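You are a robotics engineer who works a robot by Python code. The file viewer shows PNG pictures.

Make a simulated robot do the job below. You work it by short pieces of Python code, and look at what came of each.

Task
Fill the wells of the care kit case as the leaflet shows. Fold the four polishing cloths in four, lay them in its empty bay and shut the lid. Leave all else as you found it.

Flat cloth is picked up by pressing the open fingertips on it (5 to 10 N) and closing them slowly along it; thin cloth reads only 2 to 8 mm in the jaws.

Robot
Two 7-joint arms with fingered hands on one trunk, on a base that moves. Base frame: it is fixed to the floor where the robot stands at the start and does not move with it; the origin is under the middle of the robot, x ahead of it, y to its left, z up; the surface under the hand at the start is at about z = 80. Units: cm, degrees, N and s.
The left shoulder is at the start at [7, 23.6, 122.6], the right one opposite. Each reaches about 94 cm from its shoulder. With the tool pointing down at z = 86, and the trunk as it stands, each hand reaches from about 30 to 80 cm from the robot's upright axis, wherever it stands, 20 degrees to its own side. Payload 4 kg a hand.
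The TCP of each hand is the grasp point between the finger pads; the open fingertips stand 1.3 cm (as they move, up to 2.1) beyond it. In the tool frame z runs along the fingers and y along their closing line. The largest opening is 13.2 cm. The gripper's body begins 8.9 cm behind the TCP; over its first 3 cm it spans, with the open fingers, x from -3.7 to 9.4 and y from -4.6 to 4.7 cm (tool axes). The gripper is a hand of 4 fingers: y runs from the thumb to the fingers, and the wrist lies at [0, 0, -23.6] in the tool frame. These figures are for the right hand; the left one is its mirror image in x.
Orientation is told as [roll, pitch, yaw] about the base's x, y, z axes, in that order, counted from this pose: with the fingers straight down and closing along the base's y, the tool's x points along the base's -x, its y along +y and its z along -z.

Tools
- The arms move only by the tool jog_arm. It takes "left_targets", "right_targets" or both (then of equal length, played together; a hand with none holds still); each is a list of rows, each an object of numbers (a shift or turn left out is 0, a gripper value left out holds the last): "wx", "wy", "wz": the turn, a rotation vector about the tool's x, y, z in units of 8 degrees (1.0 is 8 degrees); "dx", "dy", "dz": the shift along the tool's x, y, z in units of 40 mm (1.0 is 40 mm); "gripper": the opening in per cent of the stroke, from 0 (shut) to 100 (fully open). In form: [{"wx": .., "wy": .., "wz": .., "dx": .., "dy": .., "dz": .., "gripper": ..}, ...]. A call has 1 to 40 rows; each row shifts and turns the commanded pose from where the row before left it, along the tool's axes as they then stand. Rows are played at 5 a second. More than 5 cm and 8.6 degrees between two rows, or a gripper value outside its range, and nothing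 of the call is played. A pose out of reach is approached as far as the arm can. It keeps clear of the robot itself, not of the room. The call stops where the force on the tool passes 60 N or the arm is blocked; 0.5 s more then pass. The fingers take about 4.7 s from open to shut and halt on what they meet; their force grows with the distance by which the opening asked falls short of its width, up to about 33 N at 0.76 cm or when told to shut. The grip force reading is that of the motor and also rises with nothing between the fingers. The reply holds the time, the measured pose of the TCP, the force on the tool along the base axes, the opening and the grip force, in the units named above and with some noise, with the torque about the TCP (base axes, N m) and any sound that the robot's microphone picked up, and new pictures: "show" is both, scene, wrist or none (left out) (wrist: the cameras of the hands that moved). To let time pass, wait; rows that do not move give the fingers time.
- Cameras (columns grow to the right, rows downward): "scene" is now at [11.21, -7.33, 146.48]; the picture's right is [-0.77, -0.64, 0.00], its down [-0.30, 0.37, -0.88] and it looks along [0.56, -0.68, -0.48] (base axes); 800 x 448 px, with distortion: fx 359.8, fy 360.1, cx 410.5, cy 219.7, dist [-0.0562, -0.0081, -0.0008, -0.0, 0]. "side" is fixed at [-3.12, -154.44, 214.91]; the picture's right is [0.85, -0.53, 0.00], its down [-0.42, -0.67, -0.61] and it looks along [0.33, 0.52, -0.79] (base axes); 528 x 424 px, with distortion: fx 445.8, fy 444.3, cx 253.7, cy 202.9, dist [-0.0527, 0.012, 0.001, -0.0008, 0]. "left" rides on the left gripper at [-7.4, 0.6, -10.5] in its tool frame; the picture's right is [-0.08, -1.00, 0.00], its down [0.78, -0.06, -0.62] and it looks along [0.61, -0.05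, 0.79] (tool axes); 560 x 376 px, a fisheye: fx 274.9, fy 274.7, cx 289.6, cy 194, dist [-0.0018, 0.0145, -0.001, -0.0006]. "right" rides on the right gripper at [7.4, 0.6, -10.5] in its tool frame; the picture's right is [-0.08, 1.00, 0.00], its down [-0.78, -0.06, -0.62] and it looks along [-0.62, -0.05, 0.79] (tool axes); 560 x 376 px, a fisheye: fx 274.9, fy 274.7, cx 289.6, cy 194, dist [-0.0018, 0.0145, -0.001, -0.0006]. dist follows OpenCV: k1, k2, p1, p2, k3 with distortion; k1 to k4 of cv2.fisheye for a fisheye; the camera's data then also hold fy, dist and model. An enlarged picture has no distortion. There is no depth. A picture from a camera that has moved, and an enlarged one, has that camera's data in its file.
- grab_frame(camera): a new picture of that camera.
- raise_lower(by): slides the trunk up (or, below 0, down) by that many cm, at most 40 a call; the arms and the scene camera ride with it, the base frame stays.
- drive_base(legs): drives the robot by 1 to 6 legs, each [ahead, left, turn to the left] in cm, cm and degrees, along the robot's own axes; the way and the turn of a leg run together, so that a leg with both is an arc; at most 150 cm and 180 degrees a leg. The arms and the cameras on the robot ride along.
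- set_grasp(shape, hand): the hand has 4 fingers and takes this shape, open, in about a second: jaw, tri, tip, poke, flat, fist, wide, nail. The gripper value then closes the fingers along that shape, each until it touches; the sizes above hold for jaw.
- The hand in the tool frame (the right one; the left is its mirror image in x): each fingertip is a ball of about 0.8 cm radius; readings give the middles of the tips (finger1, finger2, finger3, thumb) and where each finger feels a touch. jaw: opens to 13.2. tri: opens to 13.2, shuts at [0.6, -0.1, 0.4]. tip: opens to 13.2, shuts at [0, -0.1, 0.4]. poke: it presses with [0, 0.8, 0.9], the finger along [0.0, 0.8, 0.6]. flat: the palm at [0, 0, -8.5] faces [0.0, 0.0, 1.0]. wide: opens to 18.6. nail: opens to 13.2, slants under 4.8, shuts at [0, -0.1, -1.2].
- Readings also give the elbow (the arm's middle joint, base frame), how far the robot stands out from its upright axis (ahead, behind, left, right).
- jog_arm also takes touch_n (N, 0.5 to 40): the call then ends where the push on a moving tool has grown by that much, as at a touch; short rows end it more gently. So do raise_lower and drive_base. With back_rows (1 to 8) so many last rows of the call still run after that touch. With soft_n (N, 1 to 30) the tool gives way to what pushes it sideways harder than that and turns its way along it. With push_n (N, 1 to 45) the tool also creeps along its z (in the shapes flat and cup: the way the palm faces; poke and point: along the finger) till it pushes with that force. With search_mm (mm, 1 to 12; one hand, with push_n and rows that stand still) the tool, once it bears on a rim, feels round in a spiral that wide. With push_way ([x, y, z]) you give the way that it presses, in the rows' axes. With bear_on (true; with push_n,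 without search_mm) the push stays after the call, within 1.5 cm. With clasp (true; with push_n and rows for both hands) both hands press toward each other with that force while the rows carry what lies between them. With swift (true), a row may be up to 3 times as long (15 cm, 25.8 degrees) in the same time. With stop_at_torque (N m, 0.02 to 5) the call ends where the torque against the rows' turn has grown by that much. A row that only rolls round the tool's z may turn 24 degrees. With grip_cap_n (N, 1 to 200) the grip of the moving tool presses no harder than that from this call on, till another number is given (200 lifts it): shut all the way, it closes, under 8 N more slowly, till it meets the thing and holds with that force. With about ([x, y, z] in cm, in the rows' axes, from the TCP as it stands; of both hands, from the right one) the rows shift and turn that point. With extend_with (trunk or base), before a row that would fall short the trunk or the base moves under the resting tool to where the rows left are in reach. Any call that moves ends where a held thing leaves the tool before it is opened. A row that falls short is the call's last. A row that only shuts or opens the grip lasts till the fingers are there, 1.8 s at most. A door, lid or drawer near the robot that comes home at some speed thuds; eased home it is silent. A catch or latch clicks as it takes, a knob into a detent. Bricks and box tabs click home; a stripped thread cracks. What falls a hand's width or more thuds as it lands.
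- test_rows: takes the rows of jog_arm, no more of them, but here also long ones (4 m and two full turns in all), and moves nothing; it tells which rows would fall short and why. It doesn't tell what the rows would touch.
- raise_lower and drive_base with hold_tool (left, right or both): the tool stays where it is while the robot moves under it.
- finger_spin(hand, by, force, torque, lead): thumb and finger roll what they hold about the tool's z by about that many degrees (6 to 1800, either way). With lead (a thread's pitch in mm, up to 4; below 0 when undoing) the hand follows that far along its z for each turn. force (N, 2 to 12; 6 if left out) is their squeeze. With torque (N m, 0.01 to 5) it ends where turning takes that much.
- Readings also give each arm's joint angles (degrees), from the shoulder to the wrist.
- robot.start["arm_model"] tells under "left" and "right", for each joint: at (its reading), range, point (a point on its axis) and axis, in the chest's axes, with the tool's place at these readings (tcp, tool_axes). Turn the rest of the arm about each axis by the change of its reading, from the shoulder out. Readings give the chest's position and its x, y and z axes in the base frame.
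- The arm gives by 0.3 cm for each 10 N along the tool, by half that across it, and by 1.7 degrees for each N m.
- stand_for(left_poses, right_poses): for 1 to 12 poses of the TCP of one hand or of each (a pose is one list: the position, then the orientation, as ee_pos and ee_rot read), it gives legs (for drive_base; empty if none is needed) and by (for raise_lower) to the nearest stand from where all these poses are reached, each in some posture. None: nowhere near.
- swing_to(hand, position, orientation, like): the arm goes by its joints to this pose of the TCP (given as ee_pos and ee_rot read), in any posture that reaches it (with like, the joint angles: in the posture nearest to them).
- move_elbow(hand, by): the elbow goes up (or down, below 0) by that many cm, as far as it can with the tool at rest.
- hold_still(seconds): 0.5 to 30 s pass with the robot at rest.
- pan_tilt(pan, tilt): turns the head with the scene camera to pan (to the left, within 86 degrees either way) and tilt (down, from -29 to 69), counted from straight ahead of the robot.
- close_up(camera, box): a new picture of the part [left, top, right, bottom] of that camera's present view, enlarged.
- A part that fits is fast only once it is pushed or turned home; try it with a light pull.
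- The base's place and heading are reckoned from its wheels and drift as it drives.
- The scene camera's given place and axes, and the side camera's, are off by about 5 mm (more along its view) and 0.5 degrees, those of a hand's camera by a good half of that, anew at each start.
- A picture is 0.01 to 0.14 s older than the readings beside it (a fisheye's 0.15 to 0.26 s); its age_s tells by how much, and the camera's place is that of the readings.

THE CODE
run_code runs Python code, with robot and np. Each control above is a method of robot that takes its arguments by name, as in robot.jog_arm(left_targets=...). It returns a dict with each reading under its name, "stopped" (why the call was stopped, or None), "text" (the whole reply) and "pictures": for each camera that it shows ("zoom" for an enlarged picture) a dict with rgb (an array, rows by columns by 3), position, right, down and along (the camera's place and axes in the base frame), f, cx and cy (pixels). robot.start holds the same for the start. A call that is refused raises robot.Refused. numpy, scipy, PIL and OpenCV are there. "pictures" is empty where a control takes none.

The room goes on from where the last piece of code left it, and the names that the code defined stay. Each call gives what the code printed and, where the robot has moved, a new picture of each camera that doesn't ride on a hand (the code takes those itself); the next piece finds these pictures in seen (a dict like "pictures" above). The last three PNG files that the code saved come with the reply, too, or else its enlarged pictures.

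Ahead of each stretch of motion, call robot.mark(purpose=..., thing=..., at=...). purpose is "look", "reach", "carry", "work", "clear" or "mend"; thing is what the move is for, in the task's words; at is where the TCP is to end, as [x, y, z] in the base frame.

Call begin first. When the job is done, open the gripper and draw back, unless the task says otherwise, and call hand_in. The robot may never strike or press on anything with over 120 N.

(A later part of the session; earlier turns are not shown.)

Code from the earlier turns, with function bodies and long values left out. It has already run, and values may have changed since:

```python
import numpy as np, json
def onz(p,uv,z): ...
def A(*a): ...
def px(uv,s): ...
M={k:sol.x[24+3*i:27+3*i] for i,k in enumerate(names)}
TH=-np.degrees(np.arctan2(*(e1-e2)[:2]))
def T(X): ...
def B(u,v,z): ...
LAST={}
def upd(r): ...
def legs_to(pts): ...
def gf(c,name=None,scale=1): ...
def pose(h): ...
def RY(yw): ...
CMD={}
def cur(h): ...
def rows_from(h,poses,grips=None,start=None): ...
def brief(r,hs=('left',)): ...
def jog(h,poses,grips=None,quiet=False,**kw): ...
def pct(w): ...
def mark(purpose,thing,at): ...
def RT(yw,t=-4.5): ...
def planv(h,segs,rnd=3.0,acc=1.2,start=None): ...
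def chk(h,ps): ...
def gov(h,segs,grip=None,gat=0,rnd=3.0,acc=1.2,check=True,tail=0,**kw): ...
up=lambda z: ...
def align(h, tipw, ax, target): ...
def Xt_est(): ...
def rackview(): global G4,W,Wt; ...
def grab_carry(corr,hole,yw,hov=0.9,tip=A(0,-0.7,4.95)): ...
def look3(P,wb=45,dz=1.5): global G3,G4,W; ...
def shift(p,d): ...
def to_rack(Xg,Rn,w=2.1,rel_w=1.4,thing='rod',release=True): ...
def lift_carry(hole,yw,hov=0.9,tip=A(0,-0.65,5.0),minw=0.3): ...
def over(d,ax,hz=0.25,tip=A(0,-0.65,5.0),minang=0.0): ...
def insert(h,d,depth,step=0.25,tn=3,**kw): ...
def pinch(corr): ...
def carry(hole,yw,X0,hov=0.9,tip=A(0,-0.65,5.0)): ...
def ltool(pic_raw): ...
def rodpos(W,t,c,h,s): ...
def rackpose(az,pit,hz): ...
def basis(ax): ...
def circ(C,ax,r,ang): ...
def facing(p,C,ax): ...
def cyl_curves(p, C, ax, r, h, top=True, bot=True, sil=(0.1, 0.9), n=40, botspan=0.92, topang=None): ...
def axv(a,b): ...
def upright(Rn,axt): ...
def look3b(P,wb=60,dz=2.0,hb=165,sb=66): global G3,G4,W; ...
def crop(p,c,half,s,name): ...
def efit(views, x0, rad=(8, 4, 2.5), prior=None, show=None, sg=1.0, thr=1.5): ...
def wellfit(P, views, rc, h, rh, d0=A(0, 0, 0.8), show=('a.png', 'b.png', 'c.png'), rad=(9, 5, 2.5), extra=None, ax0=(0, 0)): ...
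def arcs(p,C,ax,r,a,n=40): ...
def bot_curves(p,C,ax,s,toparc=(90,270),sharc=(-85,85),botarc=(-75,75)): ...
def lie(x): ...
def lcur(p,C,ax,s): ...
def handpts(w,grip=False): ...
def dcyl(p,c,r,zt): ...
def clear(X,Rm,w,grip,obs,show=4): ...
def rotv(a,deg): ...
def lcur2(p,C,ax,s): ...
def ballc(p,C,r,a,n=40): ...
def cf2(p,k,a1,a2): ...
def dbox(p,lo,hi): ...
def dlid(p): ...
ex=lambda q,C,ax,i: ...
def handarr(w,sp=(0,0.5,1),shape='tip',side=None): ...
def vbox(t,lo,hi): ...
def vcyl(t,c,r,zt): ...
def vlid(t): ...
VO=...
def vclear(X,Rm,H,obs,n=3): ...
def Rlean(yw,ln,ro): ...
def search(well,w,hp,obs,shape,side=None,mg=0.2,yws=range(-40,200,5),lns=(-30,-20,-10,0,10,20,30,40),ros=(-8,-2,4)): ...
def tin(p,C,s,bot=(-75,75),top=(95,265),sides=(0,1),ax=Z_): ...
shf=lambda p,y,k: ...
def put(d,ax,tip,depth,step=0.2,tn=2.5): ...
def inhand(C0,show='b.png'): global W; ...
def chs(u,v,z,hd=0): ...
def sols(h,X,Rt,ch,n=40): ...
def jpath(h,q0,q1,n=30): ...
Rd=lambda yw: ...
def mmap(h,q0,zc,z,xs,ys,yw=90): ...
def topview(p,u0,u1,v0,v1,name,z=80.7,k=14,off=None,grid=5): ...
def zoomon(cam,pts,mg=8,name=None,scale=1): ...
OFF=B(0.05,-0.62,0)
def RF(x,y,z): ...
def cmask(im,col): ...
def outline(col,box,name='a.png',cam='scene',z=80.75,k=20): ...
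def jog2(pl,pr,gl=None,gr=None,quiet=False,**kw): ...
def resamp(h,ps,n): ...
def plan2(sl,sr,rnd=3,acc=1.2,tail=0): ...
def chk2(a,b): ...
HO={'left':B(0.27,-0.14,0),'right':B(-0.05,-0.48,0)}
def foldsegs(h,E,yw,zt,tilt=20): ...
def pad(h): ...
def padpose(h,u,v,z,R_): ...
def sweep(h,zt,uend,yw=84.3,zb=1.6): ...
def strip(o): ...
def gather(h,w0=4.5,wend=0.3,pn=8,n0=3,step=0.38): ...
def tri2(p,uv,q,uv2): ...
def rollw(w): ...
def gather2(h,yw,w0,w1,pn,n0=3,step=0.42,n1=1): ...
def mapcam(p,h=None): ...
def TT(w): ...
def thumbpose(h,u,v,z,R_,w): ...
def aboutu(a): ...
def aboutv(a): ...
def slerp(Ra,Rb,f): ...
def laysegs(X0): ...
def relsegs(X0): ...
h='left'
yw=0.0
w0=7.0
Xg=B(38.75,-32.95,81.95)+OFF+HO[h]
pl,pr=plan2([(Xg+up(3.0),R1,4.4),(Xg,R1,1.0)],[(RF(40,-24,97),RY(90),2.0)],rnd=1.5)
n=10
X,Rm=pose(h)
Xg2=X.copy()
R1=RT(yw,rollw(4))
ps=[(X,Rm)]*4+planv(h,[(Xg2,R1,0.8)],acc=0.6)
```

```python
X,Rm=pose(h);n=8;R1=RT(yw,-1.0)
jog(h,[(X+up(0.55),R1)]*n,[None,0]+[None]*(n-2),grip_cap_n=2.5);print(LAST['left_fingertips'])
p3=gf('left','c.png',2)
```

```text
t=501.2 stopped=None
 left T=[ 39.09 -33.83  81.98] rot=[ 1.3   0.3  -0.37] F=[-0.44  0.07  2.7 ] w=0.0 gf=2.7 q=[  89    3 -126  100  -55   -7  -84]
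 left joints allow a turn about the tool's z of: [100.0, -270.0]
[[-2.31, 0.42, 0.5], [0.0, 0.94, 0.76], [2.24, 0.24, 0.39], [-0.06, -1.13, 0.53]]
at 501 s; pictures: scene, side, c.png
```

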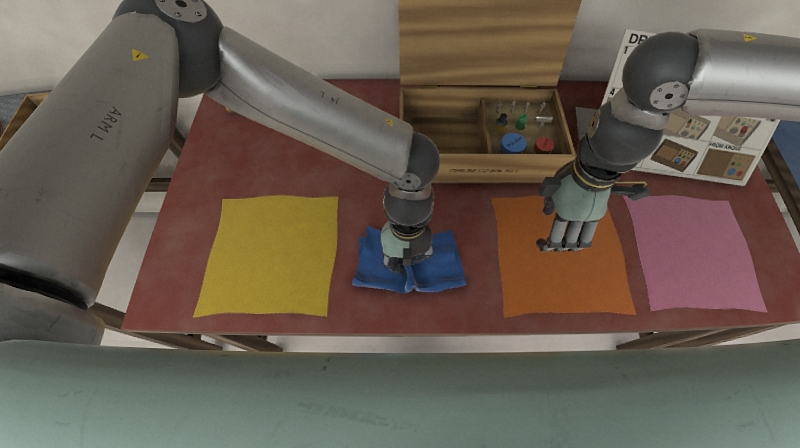

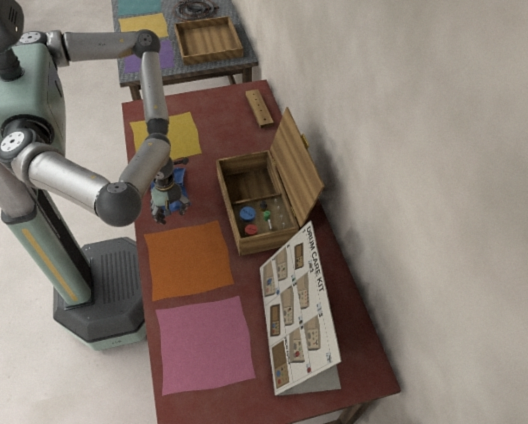

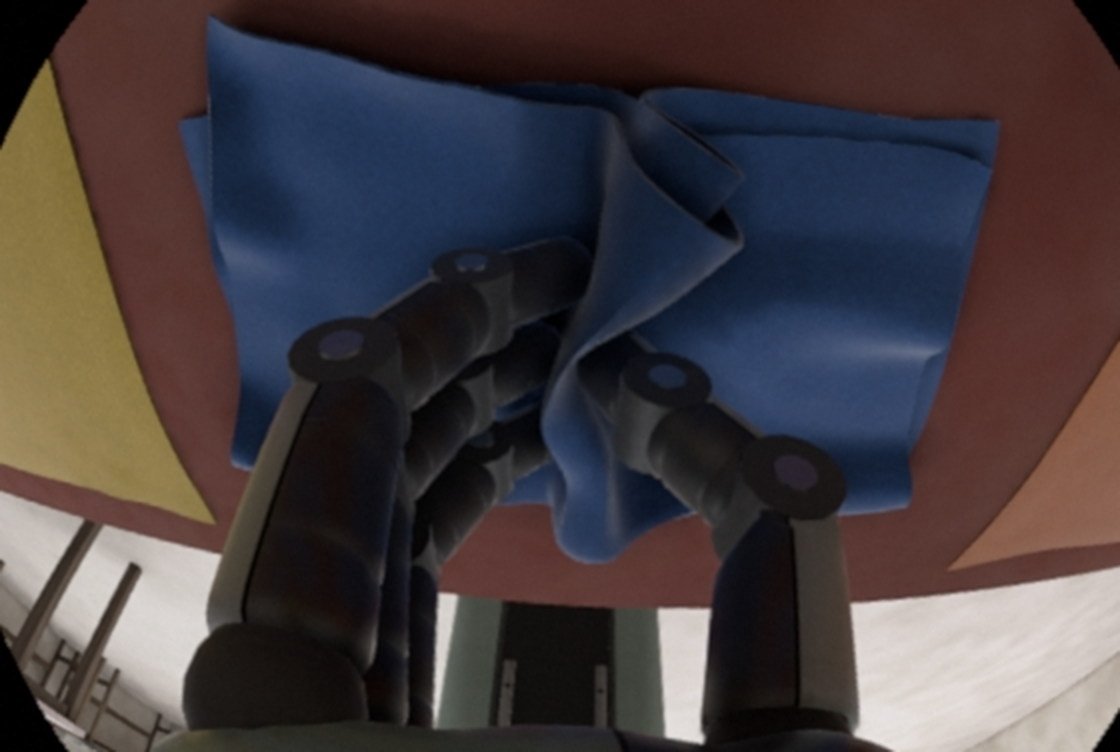

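```python
CMD.clear();X,Rm=pose(h);mark('work','blue polishing cloth',X+up(7))
gov(h,[(X+up(7),RT(yw,0),1.2)],acc=0.5,tail=2);print(LAST['left_fingertips'])
p=zoomon('scene',[B(a,b,80.7)+OFF for a in(28,52) for b in(-17,-50)],2,'a.png')
p2=zoomon('side',[B(a,b,c) for a in(30,48) for b in(-22,-46) for c in (80.7,92)],2,'b.png',2)
p3=gf('left','c.png',2)
```

```text
t=503.7 stopped=None
 left T=[ 39.11 -33.8   88.91] rot=[-0.1   0.    0.13] F=[-0.19  0.26  0.1 ] w=0.0 gf=2.7 q=[  96    7 -121  109  -59   -4  -80]
 left joints allow a turn about the tool's z of: [100.0, -260.0]
[[-2.31, 0.2, 0.52], [0.0, 0.94, 0.76], [2.24, 0.24, 0.39], [-0.06, -0.98, 0.52]]
at 504 s; pictures: scene, side, a.png, b.png, c.png
```

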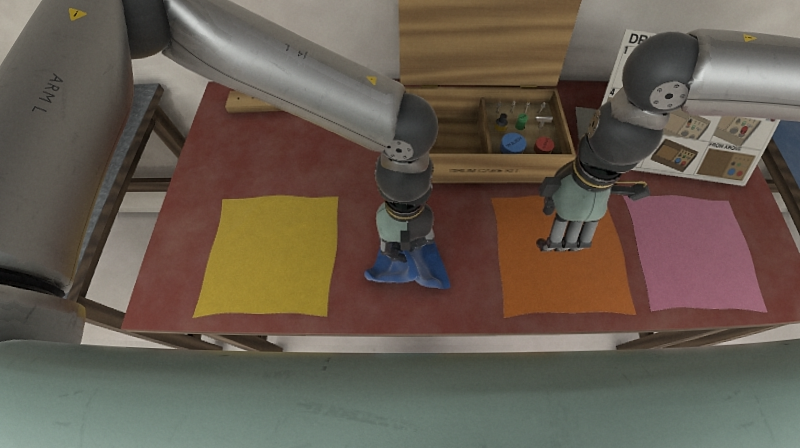

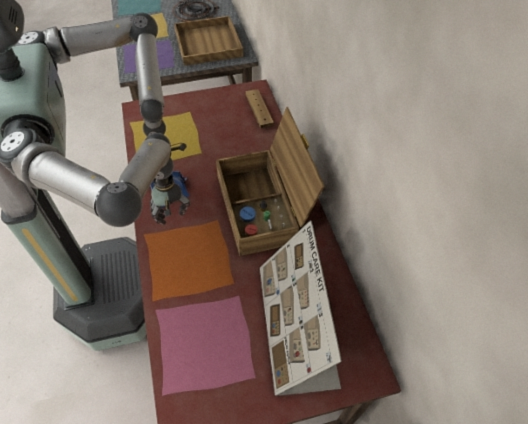

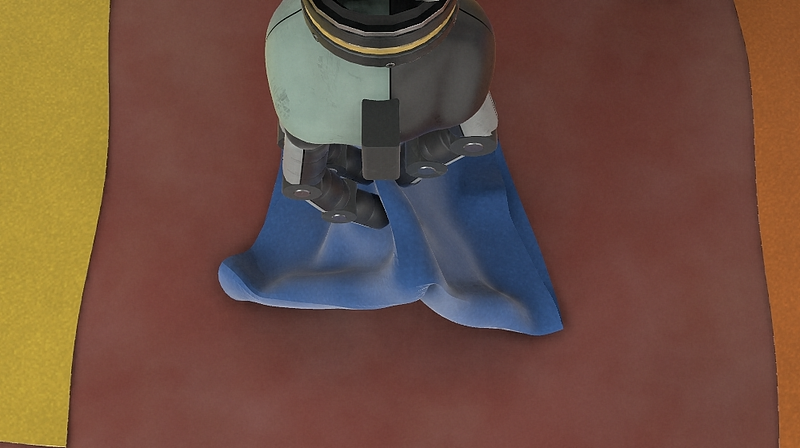

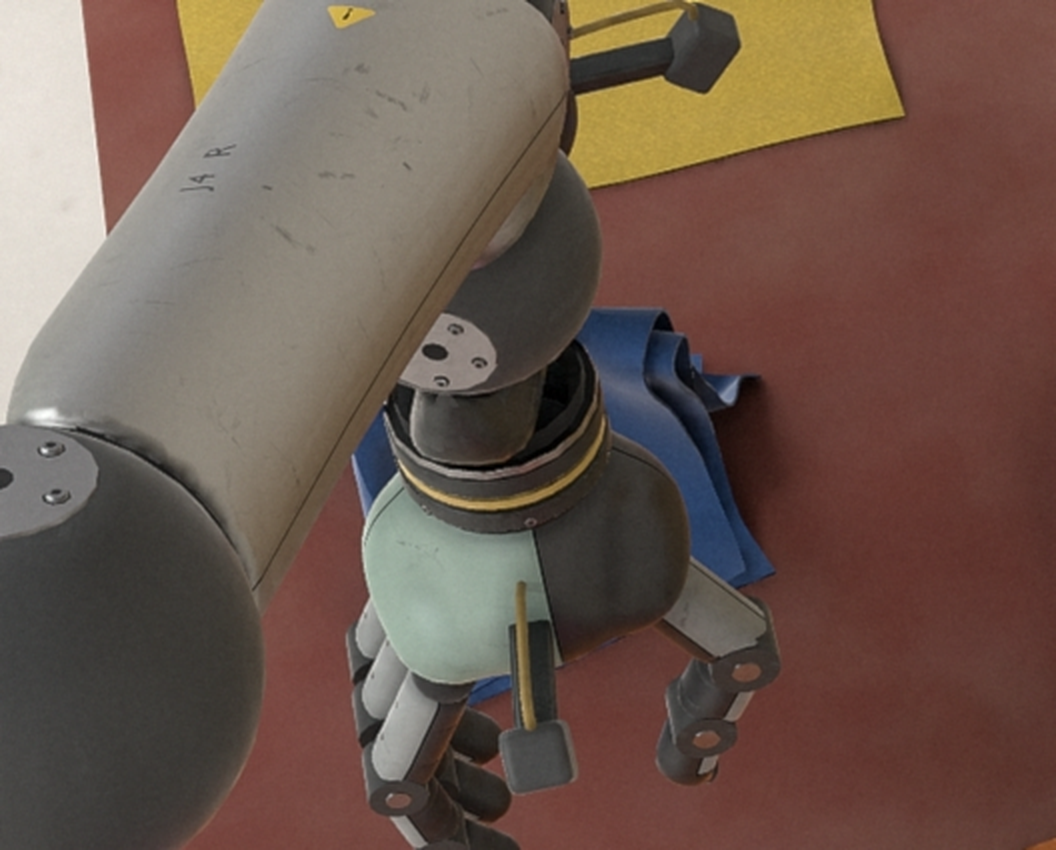

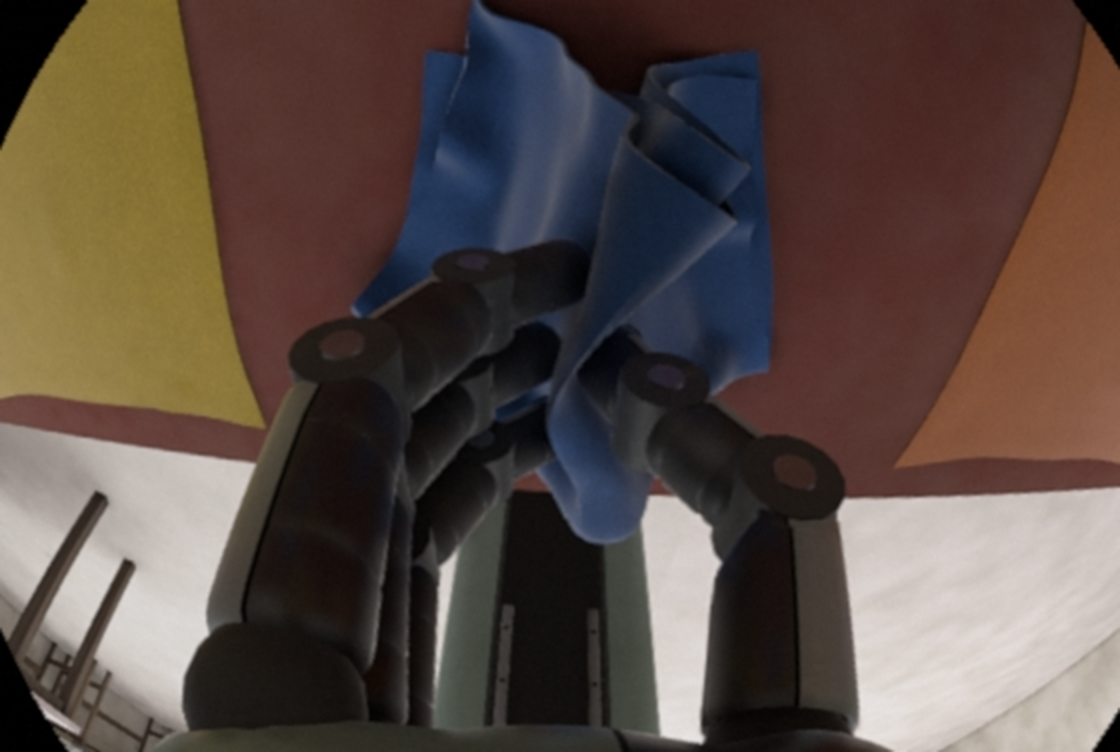

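```python
X,Rm=cur(h);Xh=B(50,-25,98.5)+OFF+HO[h]
mark('carry','blue polishing cloth',Xh)
gov(h,[(X+up(6.5),Rm,1.6),(Xh,RT(0,0),2.2)],acc=0.6,tail=2);print(LAST['left_fingertips'])
p=zoomon('scene',[B(a,b,c)+OFF for a in(42,58) for b in(-15,-35) for c in (84,103)],2,'a.png')
p2=zoomon('side',[B(a,b,c) for a in(40,60) for b in(-18,-32) for c in (84,104)],2,'b.png',2)
p3=gf('left','c.png',2)
```

```text
t=507.0 stopped=None
 left T=[ 50.31 -25.67  98.43] rot=[0.   0.   0.13] F=[-0.51 -0.06  0.3 ] w=0.0 gf=2.5 q=[ 108   19 -120  102  -63   11  -98]
 left joints allow a turn about the tool's z of: [80.0, -270.0]
[[-2.31, 0.2, 0.52], [0.0, 0.94, 0.76], [2.24, 0.24, 0.39], [-0.06, -0.98, 0.52]]
at 508 s; pictures: scene, side, a.png, b.png, c.png
```

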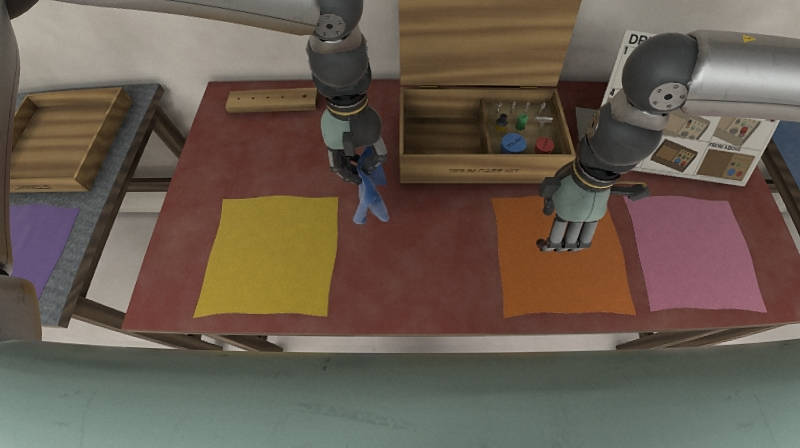

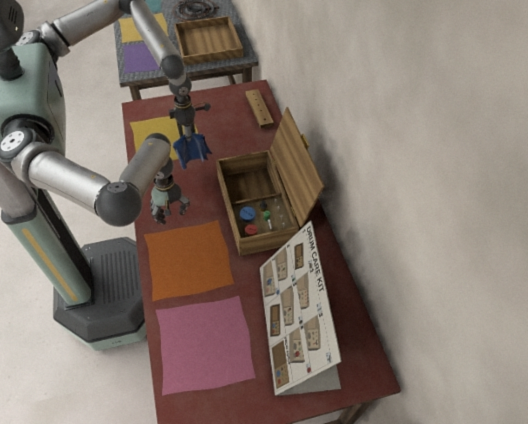

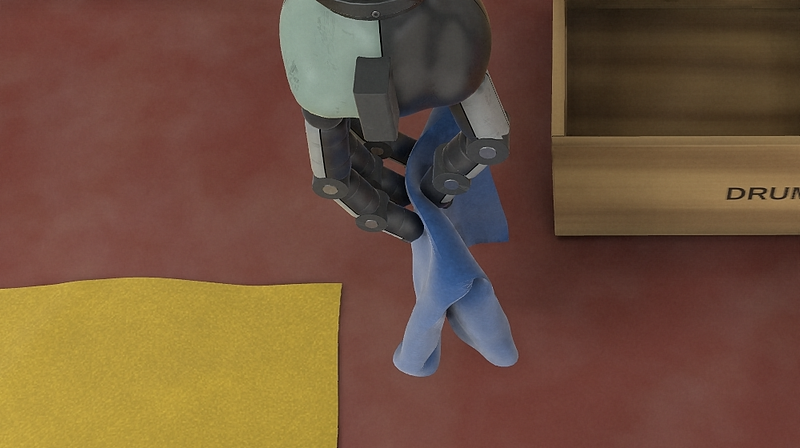

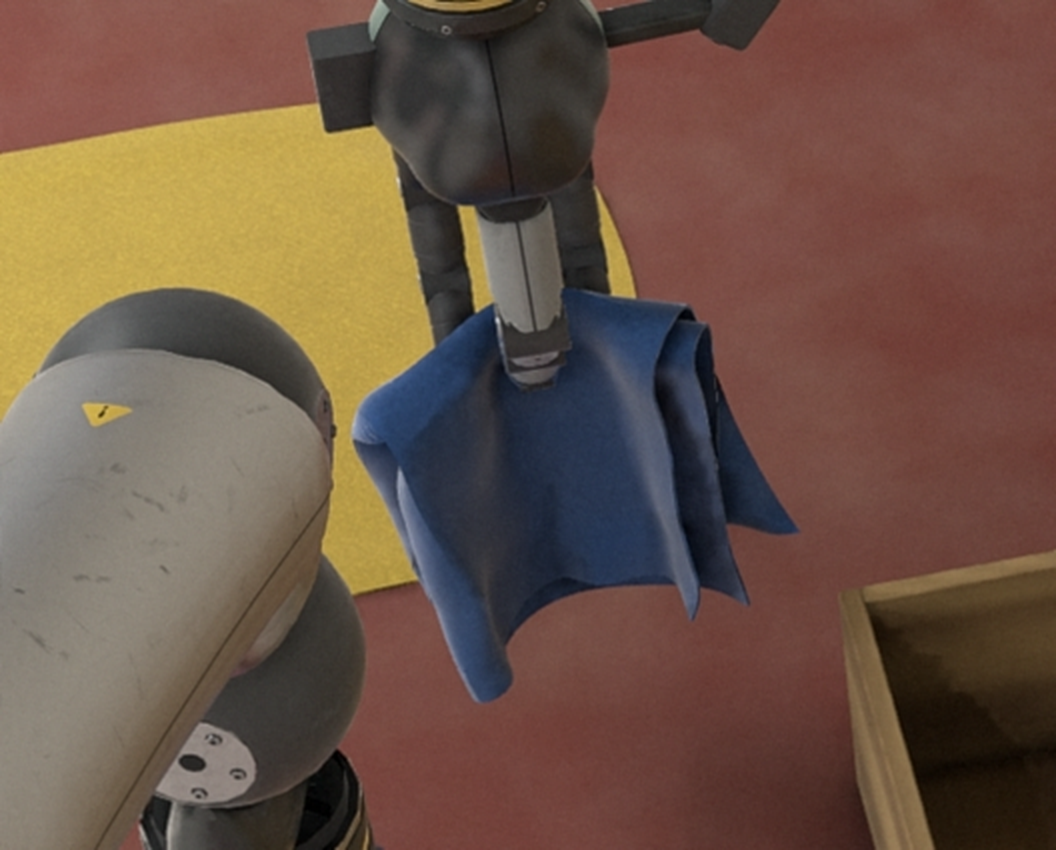

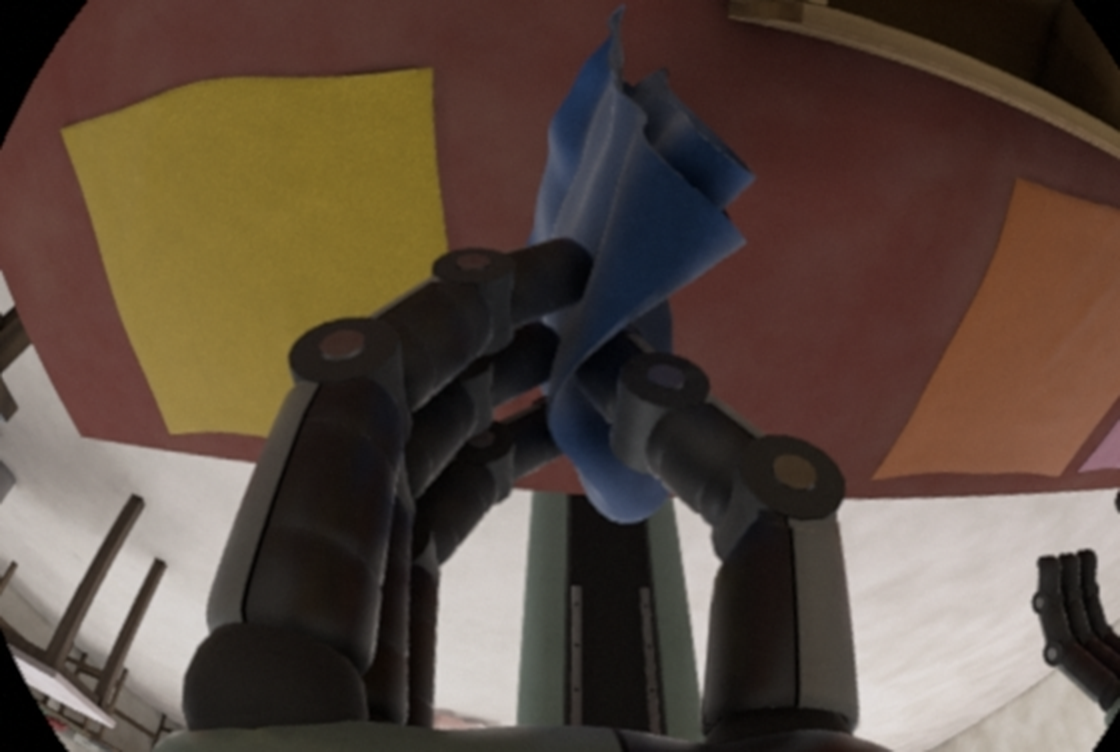

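```python
pl3=mapcam(p3,'left');pc=mapcam(p)
P,e=tri2(pc,(500,362),p2,px((490,698),2));print('near right',T(P),e)
P,e=tri2(pl3,px((620,8),2),p2,px((797,530),2));print('far left',T(P),e)
P,e=tri2(pl3,px((745,242),2),p2,px((686,306),2));print('ridge far',T(P),e)
P,e=tri2(pc,(478,280),p2,px((365,415),2));print('ridge near',T(P),e)
print('pinch',T(pad(h)-OFF-HO[h])+up(0.35))
print(list(VO.keys()))
def bayR(t,lean=5): return aboutv(-lean)@RT(0,t)
print(T(bayR(0)@A(0,0,-24)))
def bayP(u,v,z,R_): return B(u,v,z-0.35)+OFF+HO['left']-R_@A(0,0,0.5)
Hj=handarr(0.3,shape='jaw',side=0.2);Hj2=handarr(2.0,shape='jaw')
for v,z,t in((-26,98,0),(-36,97,0),(-39.5,91,0),(-41,85,0),(-44.3,83.3,-4),(-44.3,83.3,0)):
    R_=bayR(t);Xm=B(68,v,z)-R_@A(0,0,0.5);print(v,z,t,vclear(Xm,R_,Hj,VO,3),vclear(Xm,R_,Hj2,VO,1))
```

```text
near right [ 46.71 -28.29  84.98] 0.09097904794725142
far left [ 58.3  -25.97  88.04] 0.01065523279593258
ridge far [ 54.62 -27.46 101.26] 0.6693708435763579
ridge near [ 44.   -28.17  98.85] 0.4099574871188943
pinch [ 50.   -25.    98.45]
['plate', 'div', 'front', 'back', 'right', 'left', 'lid', 'wax', 'key', 'bottle', 'rods']
[-2.09  0.   23.91]
-26 98 0 [(7.56, 'tnail', 'left'), (8.44, 'cam', 'lid'), (10.31, 'sidetip', 'front')] [(7.18, 'tnail', 'left')]
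-36 97 0 [(5.98, 'sidenail', 'left'), (7.36, 'cam', 'lid'), (8.0, 'sidetip', 'front')] [(5.67, 'sidenail', 'left')]
-39.5 91 0 [(4.07, 'sidel2', 'left'), (5.27, 'sideDIP', 'front'), (5.73, 'cam', 'lid')] [(3.49, 'sideDIP', 'left')]
-41 85 0 [(3.83, 'sidePIP', 'left'), (4.11, 'cam', 'lid'), (4.67, 'sidel3', 'front')] [(3.36, 'sidePIP', 'left')]
-44.3 83.3 -4 [(1.19, 'tPIP', 'div'), (2.17, 'tPIP', 'plate'), (3.6, 'cam', 'lid')] [(0.71, 'tPIP', 'div')]
-44.3 83.3 0 [(1.49, 'tPIP', 'div'), (2.55, 'tPIP', 'plate'), (3.65, 'cam', 'lid')] [(1.03, 'tPIP', 'div')]
at 508 s; pictures: none, as the robot has not moved
```

```python
def bayR(t,lean=3,yw=0): return aboutv(-lean)@RT(yw,t)
def bsegs(L,u=68.0): return [(bayP(u,v,z,bayR(t,3,y)),bayR(t,3,y),s) for v,z,t,y,s in L]
segs=bsegs([(-25.5,98.3,0,0,2.6),(-36,97.3,0,2,1.6),(-39.6,91.5,0,5,1.3),(-41.3,85.5,0,8,1.2)])
ps=planv(h,segs+bsegs([(-44.5,83.4,0,8,0.9)]),rnd=2.5,acc=0.6);print(len(ps),chk(h,ps))
print(min(vclear(X_-OFF-HO[h]+up(0.35),R_,Hj,VO,1) for X_,R_ in ps))
```

```text
32 rows: left hand would fall short: row 19, 21, 23, 25, 27, 29, 31 (row 19: joint 2, 3 at its end (1 is at the shoulder); short by 0.7 cm and 1.0 degrees; no clear posture reaches the last pose from here; it does with the base 7.1 cm ahead and -7.1 to the left; it does with the tool turned by [-24.0, -17.0, -1.0] degrees about the base axes; with extend_with the robot looks for a place from which the rows are in reach)
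32 False
[(1.19, 'tPIP', 'div')]
at 508 s; pictures: scene, side
```

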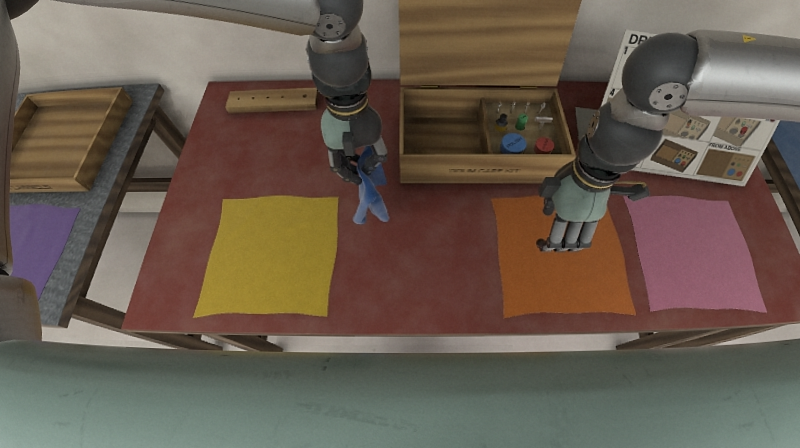

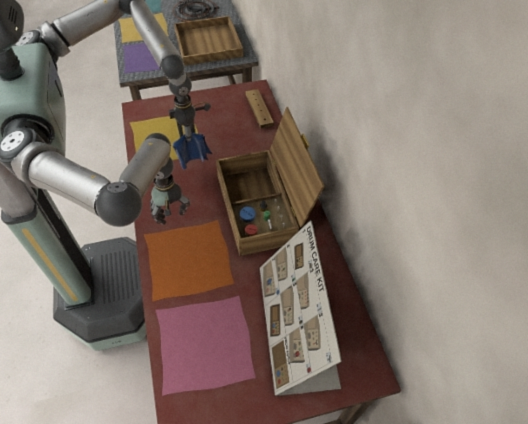

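```python
print({k:LAST[k] for k in LAST if not k.startswith(('left','right'))})
full=bsegs([(-25.5,98.3,0,0,2.6),(-36,97.3,0,2,1.6),(-39.6,91.5,0,5,1.3),(-41.3,85.5,0,8,1.2),(-44.5,83.0,0,8,0.9),(-46.5,83.0,14,8,0.9),(-45,95,0,0,2)])
import io,contextlib
for du,dv in((0,-8),(0,-12),(0,-16),(0,-20),(0,-28),(3,-6),(3,-10),(3,-14),(5,-8),(5,-12)):
    sh=B(du,dv,0);ps=[(a-sh,b) for a,b,c in full]
    r=robot.test_rows(left_targets=rows_from(h,ps));print(du,dv,r['text'].split('\nleft')[0][:150])
```

```text
{'stopped': None, 'clock': 507.0, 'trunk travel left (down, up)': [-80.6, 13.4], 'robot x, y, heading': [-10.95, -32.55, -18.0], 'stands out': [60.0, 29.0, 40.0, 57.0], 'chest position': [-10.67, -32.7, 132.9], 'chest axes': [[0.9514, -0.3081, -0.0018], [0.3081, 0.9514, 0.0004], [0.0016, -0.0009, 1.0]], 'head pan, tilt': [0.1, 62.0], 'arm_model': {'left': {'at': [145.25, 0.12, -120.18, 89.24, -60.61, 55.25, -91.24], 'range': [[-66.0, 170.0], [-23.0, 147.0], [-147.0, 147.0], [2.0, 144.0], [-84.0, 84.0], [-115.0, 115.0], [-172.0, 172.0]], 'point': [[6.82, 16.28, -0.09], [6.82, 23.61, -0.1], [12.75, 23.63, 8.47], [27.88, 20.98, 27.58], [41.48, -3.2, 22.52], [47.96, -3.09, 18.1], [48.0, -3.11, 12.6]], 'axis': [[0.0, -1.0, 0.0005], [-0.8224, 0.0003, 0.5689], [-0.5689, -0.0025, -0.8224], [0.7103, 0.5025, -0.4929], [-0.5633, -0.0141, -0.8261], [-0.0192, 0.9998, -0.0039], [-0.0081, 0.0038, 1.0]], 'slides': [False, False, False, False, False, False, False], 'tcp': [48.15, -3.18, -5.53], 'tool_axes': [[-1.0, 0.0024, -0.0081], [0.0025, 1.0, -0.0038], [0.0081, -0.0038, -1.0]]}, 'right': {'at': [136.59, -17.62, 79.26, 121.36, 83.73, 49.97, 68.38], 'range': [[-66.0, 170.0], [-23.0, 147.0], [-147.0, 147.0], [2.0, 144.0], [-84.0, 84.0], [-115.0, 115.0], [-172.0, 172.0]], 'point': [[6.82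, -16.17, -0.08], [6.82, -23.5, -0.08], [13.64, -20.34, 7.15], [29.75, -15.91, 25.09], [23.72, -43.44, 25.64], [29.36, -45.65, 20.65], [29.39, -45.69, 15.15]], 'axis': [[0.0, -1.0, 0.0005], [0.7275, -0.0003, -0.6862], [0.654, 0.3029, 0.6932], [0.7534, -0.178, -0.633], [0.594, -0.2286, 0.7713], [0.3626, 0.932, -0.0031], [0.007, -0.006, -1.0]], 'slides': [False, False, False, False, False, False, False], 'tcp': [29.52, -45.8, -2.98], 'tool_axes': [[-1.0, -0.0065, -0.0069], [-0.0064, 1.0, -0.006], [0.007, -0.006, -1.0]]}}, 'stopped in row 10 (left hand)': "the force on the tool changed by as much as was asked; the commanded pose now lies on the row's line, as far along as the tool got", 'heard': 'thud', 'stopped in row 20 (left hand)': 'the held thing left the tool; the commanded pose is now the measured one', 'stopped in row 11 (left hand)': "the force on the tool changed by as much as was asked; the commanded pose now lies on the row's line, as far along as the tool got", 'stopped in row 8 (left hand)': "the force on the tool changed by as much as was asked; the commanded pose now lies on the row's line, as far along as the tool got", 'stopped in row 12 (left hand)': "the force on the tool changed by as much as was asked; the commanded pose now lies on the row's line, as far along as the tool got", 'stopped in row 3 (left hand)': 'the held thing left the tool; the commanded pose is now the measured one', 'stopped in row 5 (left hand)': "the force on the tool changed by as much as was asked; the commanded pose now lies on the row's line, as far along as the tool got", 'stopped in row 14 (left hand)': 'the held thing left the tool; the commanded pose is now the measured one', 'stopped in row 9 (left hand)': 'the held thing left the tool; the commanded pose is now the measured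 one', 'stopped in row 2 (left hand)': "the force on the tool changed by as much as was asked; the commanded pose now lies on the row's line, as far along as the tool got", 'stopped in row 7 (left hand)': 'the held thing left the tool; the commanded pose is now the measured one', 'stopped in row 6 (left hand)': 'the held thing left the tool; the commanded pose is now the measured one'}
0 -8 left hand would fall short: row 4, 5, 6 (row 4: joint 3 at its end (1 is at the shoulder); short by 2.0 cm and 1.0 degrees; another posture of the arm
0 -12 left hand would fall short: row 5 (row 5: joint 3 at its end (1 is at the shoulder); short by 2.7 cm and 0.0 degrees; another posture of the arm reach
0 -16 every row is in reach
0 -20 every row is in reach
0 -28 every row is in reach
3 -6 left hand would fall short: row 5 (row 5: joint 2, 3 at its end (1 is at the shoulder); short by 1.7 cm and 0.0 degrees; another posture of the arm re
3 -10 every row is in reach
3 -14 every row is in reach
5 -8 every row is in reach
5 -12 every row is in reach
at 508 s; pictures: scene, side
```

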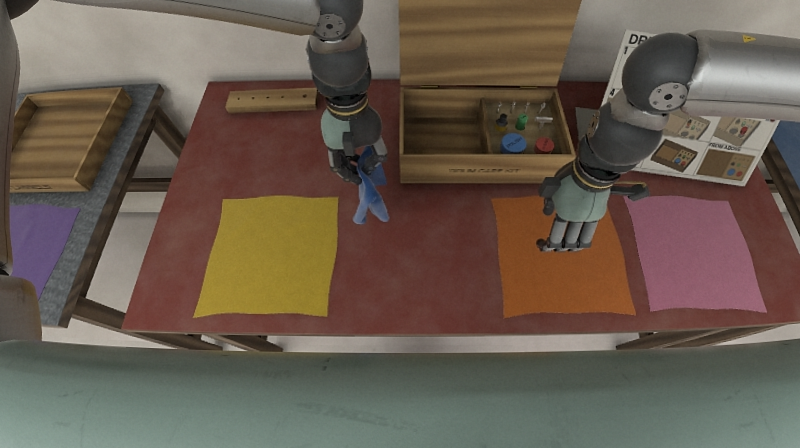

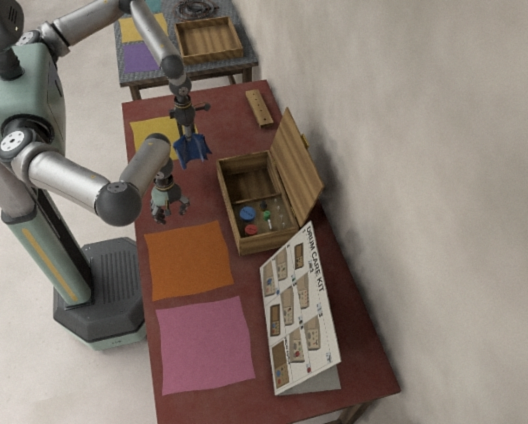

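```python
tg=B(-0.3,-52.5,0);legs=legs_to([(tg[0],tg[1],TH)]);print(legs)
mark('carry','blue polishing cloth',pose(h)[0])
r=upd(robot.drive_base(legs=legs,hold_tool='left'));CMD.clear();brief(r,('left','right'));print(T(A(*LAST['robot x, y, heading'][:2],0)),LAST['robot x, y, heading'][2],LAST['chest position'])
print([k for k in M])
p=zoomon('scene',[B(a,b,c)+OFF for a in(57,81) for b in(-29,-72) for c in (80.7,90.5)],1,'a.png')
```

```text
[[0.3357642866430292, -18.161426527317392, 0.36973958057356526]]
t=512.3 stopped=None
 left T=[ 50.35 -25.74  98.41] rot=[ 0.   -0.1  -0.17] F=[-0.54  0.04  0.  ] w=0.0 gf=2.0 q=[ 114   43 -130  108  -63   10 -119]
 right T=[ 39.55 -76.65  96.79] rot=[ 0.   -0.2  89.93] F=[0.16 0.47 0.1 ] w=4.38 gf=0.0 q=[ 104   52 -117  129  -72   -3  -16]
[ -0.15 -52.54   0.  ] -17.8 [-15.96, -50.04, 132.77]
['FL top', 'FR top', 'BL top', 'BR top', 'FR bot', 'key', 'rod4', 'div back', 'b FR', 'o FL', 'lidBR', 'FL bot', 'rod2 top', 'rod3 top', 'rod4 top', 'rod1 h', 'rod2 h', 'rod3 h', 'rod4 h', 'key h', 'rack FL', 'rack BL', 'rack FR', 'rack BR', 'rack FRb', 'keyL', 'keyR', 'y FR', 'b FL', 'wax', 'grease', 'polish', 'bottle', 'rod1', 'rod2', 'rod3', 'y NL', 'y NR', 'b NL', 'T NL', 'wblue', 'wred', 'wbottle', 'wwax', 'rod1 top', 'f tip', 'f collar', 'f head end', 'f corner']
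at 513 s; pictures: scene, side, a.png
```

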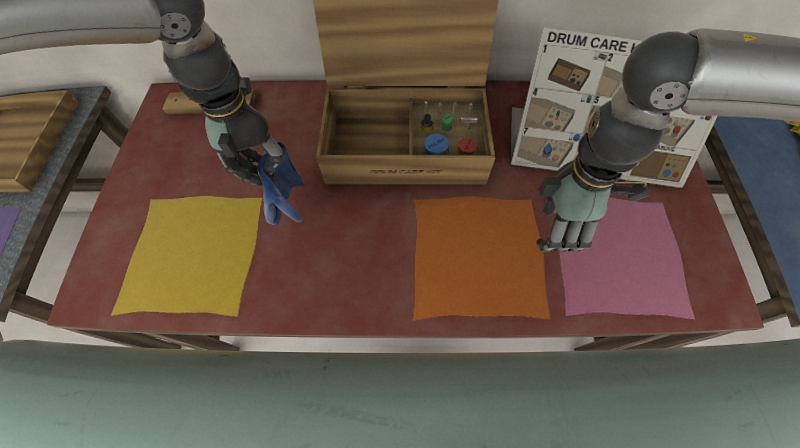

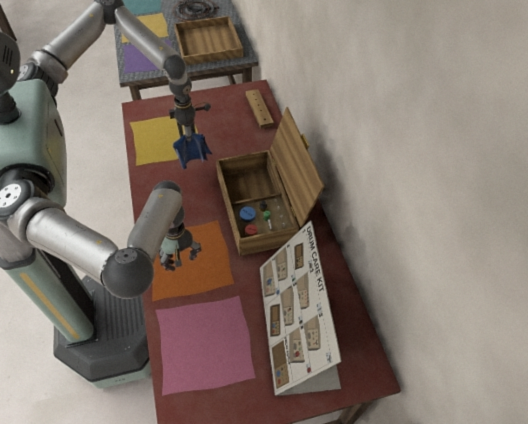

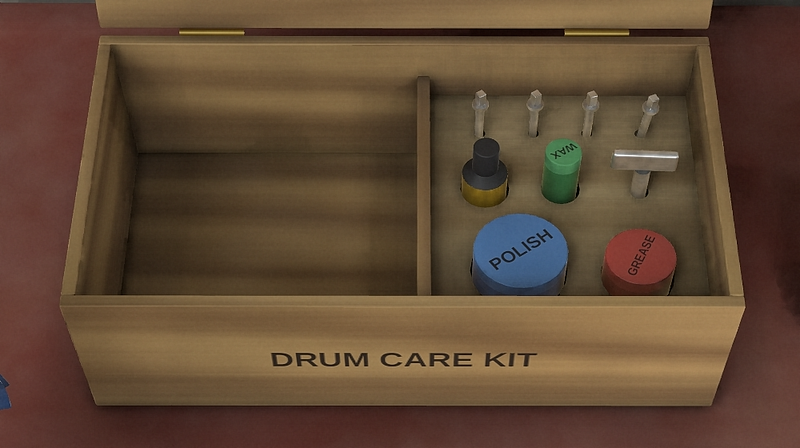

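```python
def reg(p,obs):
    ds=[]
    for k,uv in obs.items():
        P=np.array(M[k]);d=T(onz(p,uv,P[2])-P);ds.append(d);print(k,T(P),d)
    return B(*np.mean(ds,0))
print(T(OFF))
of2=reg(p,{'FL top':(60.5,305),'FR top':(745.5,305.5),'BL top':(100,36),'BR top':(709,37),'FL bot':(95,405),'FR bot':(712,406)});print(T(of2))
```

```text
[ 0.05 -0.62  0.  ]
FL top [ 58.94 -31.48  90.49] [-0.09 -0.84  0.  ]
FR top [ 58.81 -69.32  90.33] [ 0.05 -0.89  0.  ]
BL top [ 79.63 -31.46  90.54] [ 0.1 -0.8  0. ]
BR top [ 79.61 -69.31  90.49] [-0.01 -0.94  0.  ]
FL bot [ 58.8  -31.49  80.66] [-0.01 -0.67  0.  ]
FR bot [ 58.8  -69.2   80.68] [-0.19 -0.93  0.  ]
[-0.02 -0.84  0.  ]
at 513 s; pictures: none, as the robot has not moved
```

```python
OFF=of2
ps=planv(h,segs:=bsegs([(-25.5,98.3,0,0,2.6),(-36,97.3,0,2,1.6),(-39.6,91.5,0,5,1.3),(-41.3,85.5,0,8,1.2),(-44.5,83.4,0,8,0.9)]),rnd=2.5,acc=0.6);ps+=[ps[-1]]*2
assert chk(h,ps)
mark('carry','blue polishing cloth',ps[-1][0])
jog(h,ps);print(LAST['left_fingertips'])
p=zoomon('scene',[B(a,b,c)+OFF for a in(60,81) for b in(-29,-54) for c in (80.7,90.5)],1,'a.png')
p2=zoomon('side',[B(a,b,c) for a in(58,80) for b in(-31,-53) for c in (81,90)],2,'b.png',2)
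p3=gf('left','c.png',2)
```

```text
t=520.7 stopped=None
 left T=[ 68.27 -45.41  83.6 ] rot=[-0.4  -3.    7.83] F=[-0.82  0.26  1.1 ] w=0.0 gf=2.3 q=[  79  -11 -135   22  -57   31 -124]
 left joints allow a turn about the tool's z of: [60.0, -300.0]
[[-2.31, 0.2, 0.52], [0.0, 0.94, 0.76], [2.24, 0.24, 0.39], [-0.06, -0.98, 0.52]]
at 521 s; pictures: scene, side, a.png, b.png, c.png
```

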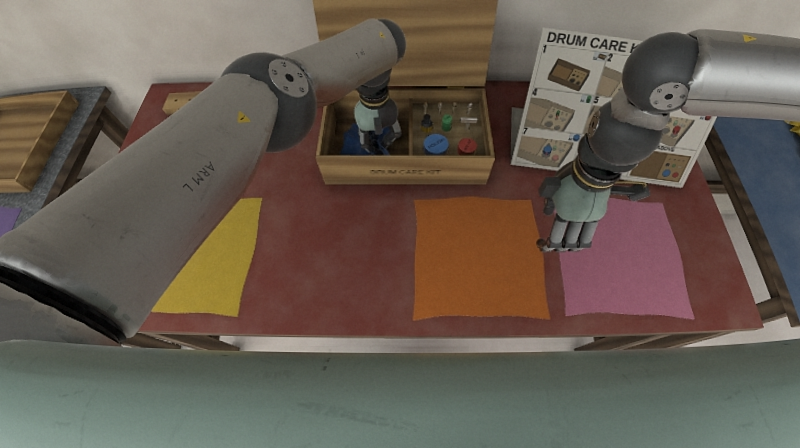

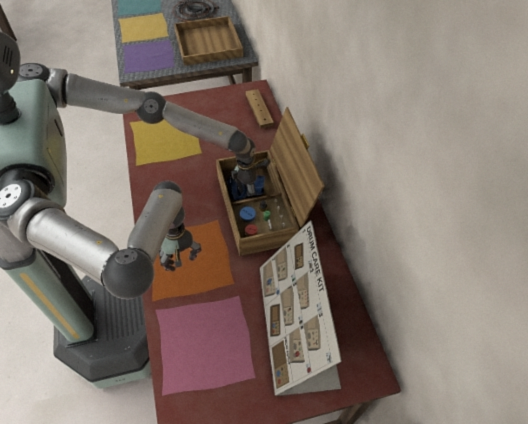

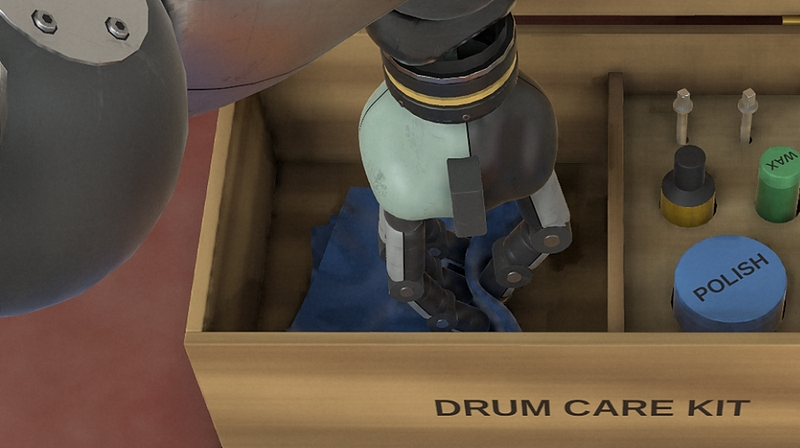

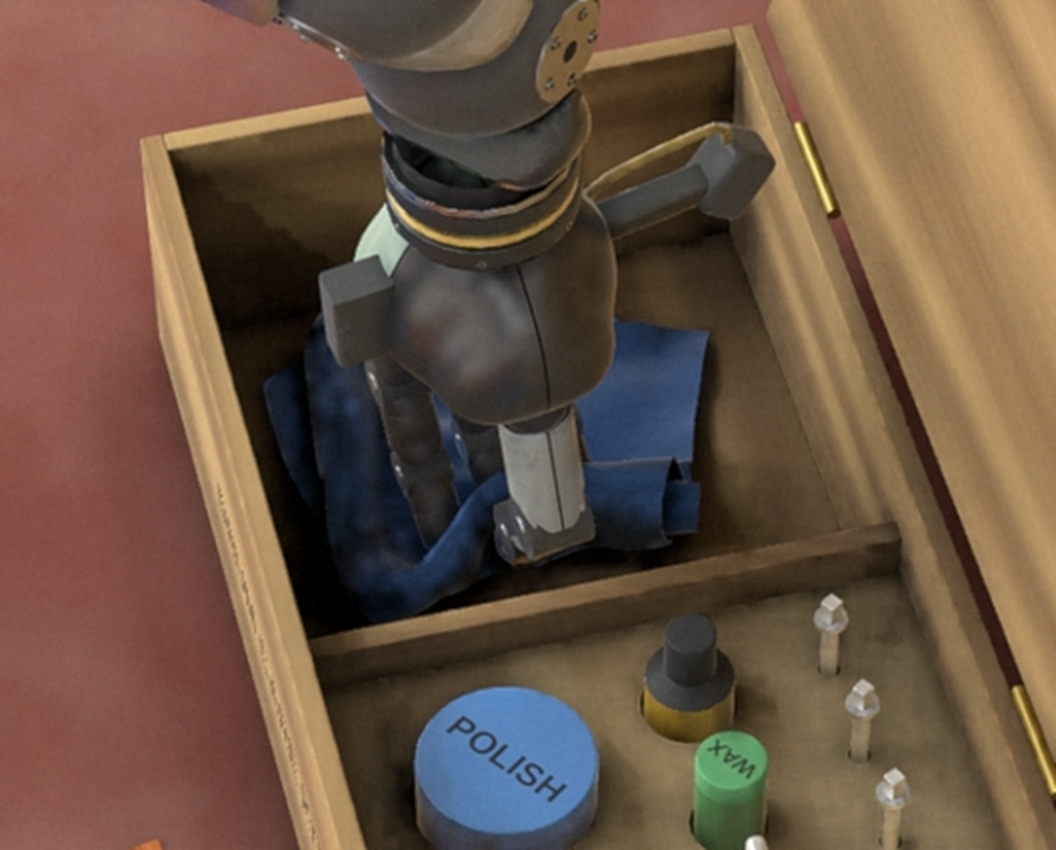

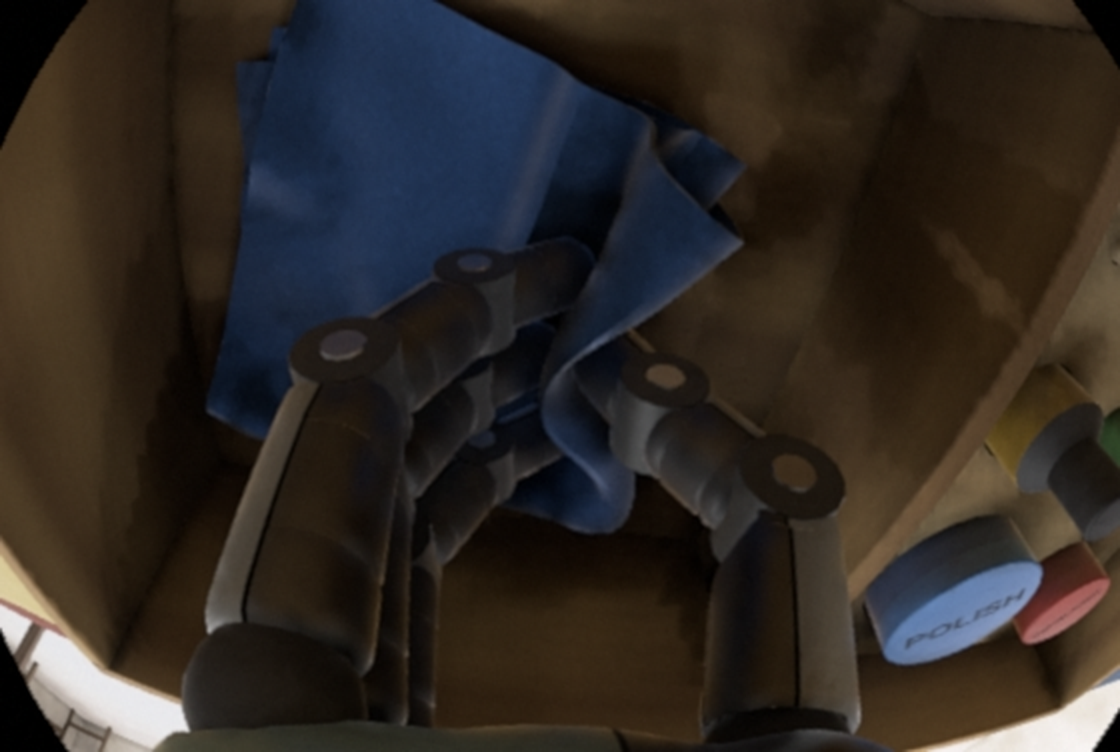

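```python
Hj2=handarr(2.0,shape='jaw')
segs=bsegs([(-46.4,83.1,15,8,0.6),(-46.7,86,15,8,1.2),(-45,95,5,8,2.2)])
ps=planv(h,segs,rnd=1.0,acc=0.6);print(len(ps),chk(h,ps))
for X_,R_ in ps[::2]: print(T(X_),vclear(X_-OFF-HO[h]+up(0.35),R_,Hj2,VO,2))
```

```text
23 True
[ 68.22 -45.58  83.53] [(0.7, 'tPIP', 'div'), (2.05, 'tPIP', 'plate')]
[ 68.22 -45.83  83.49] [(0.66, 'tPIP', 'div'), (2.05, 'tPIP', 'plate')]
[ 68.21 -46.09  83.44] [(0.66, 'tPIP', 'div'), (2.08, 'tPIP', 'plate')]
[ 68.21 -46.34  83.4 ] [(0.56, 'tPIP', 'div'), (2.13, 'tPIP', 'plate')]
[ 68.21 -46.6   83.35] [(0.48, 'tPIP', 'div'), (2.14, 'tl2', 'plate')]
[ 68.21 -46.86  83.3 ] [(0.45, 'tPIP', 'div'), (2.06, 'tl2', 'plate')]
[ 68.21 -47.11  83.28] [(0.51, 'tPIP', 'div'), (2.01, 'tl2', 'plate')]
[ 68.2  -47.33  83.99] [(0.83, 'tl2', 'div'), (2.13, 'tl2', 'plate')]
[ 68.2  -47.47  86.34] [(1.34, 'tDIP', 'div'), (2.6, 'tnail', 'plate')]
[ 68.21 -46.86  89.99] [(2.89, 'tnail', 'div'), (4.55, 'tnail', 'plate')]
[ 68.21 -46.2   93.69] [(5.7, 'sidetip', 'front'), (5.91, 'tnail', 'div')]
[ 68.21 -45.94  95.15] [(6.38, 'cam', 'lid'), (6.46, 'sidetip', 'front')]
at 521 s; pictures: scene, side
```

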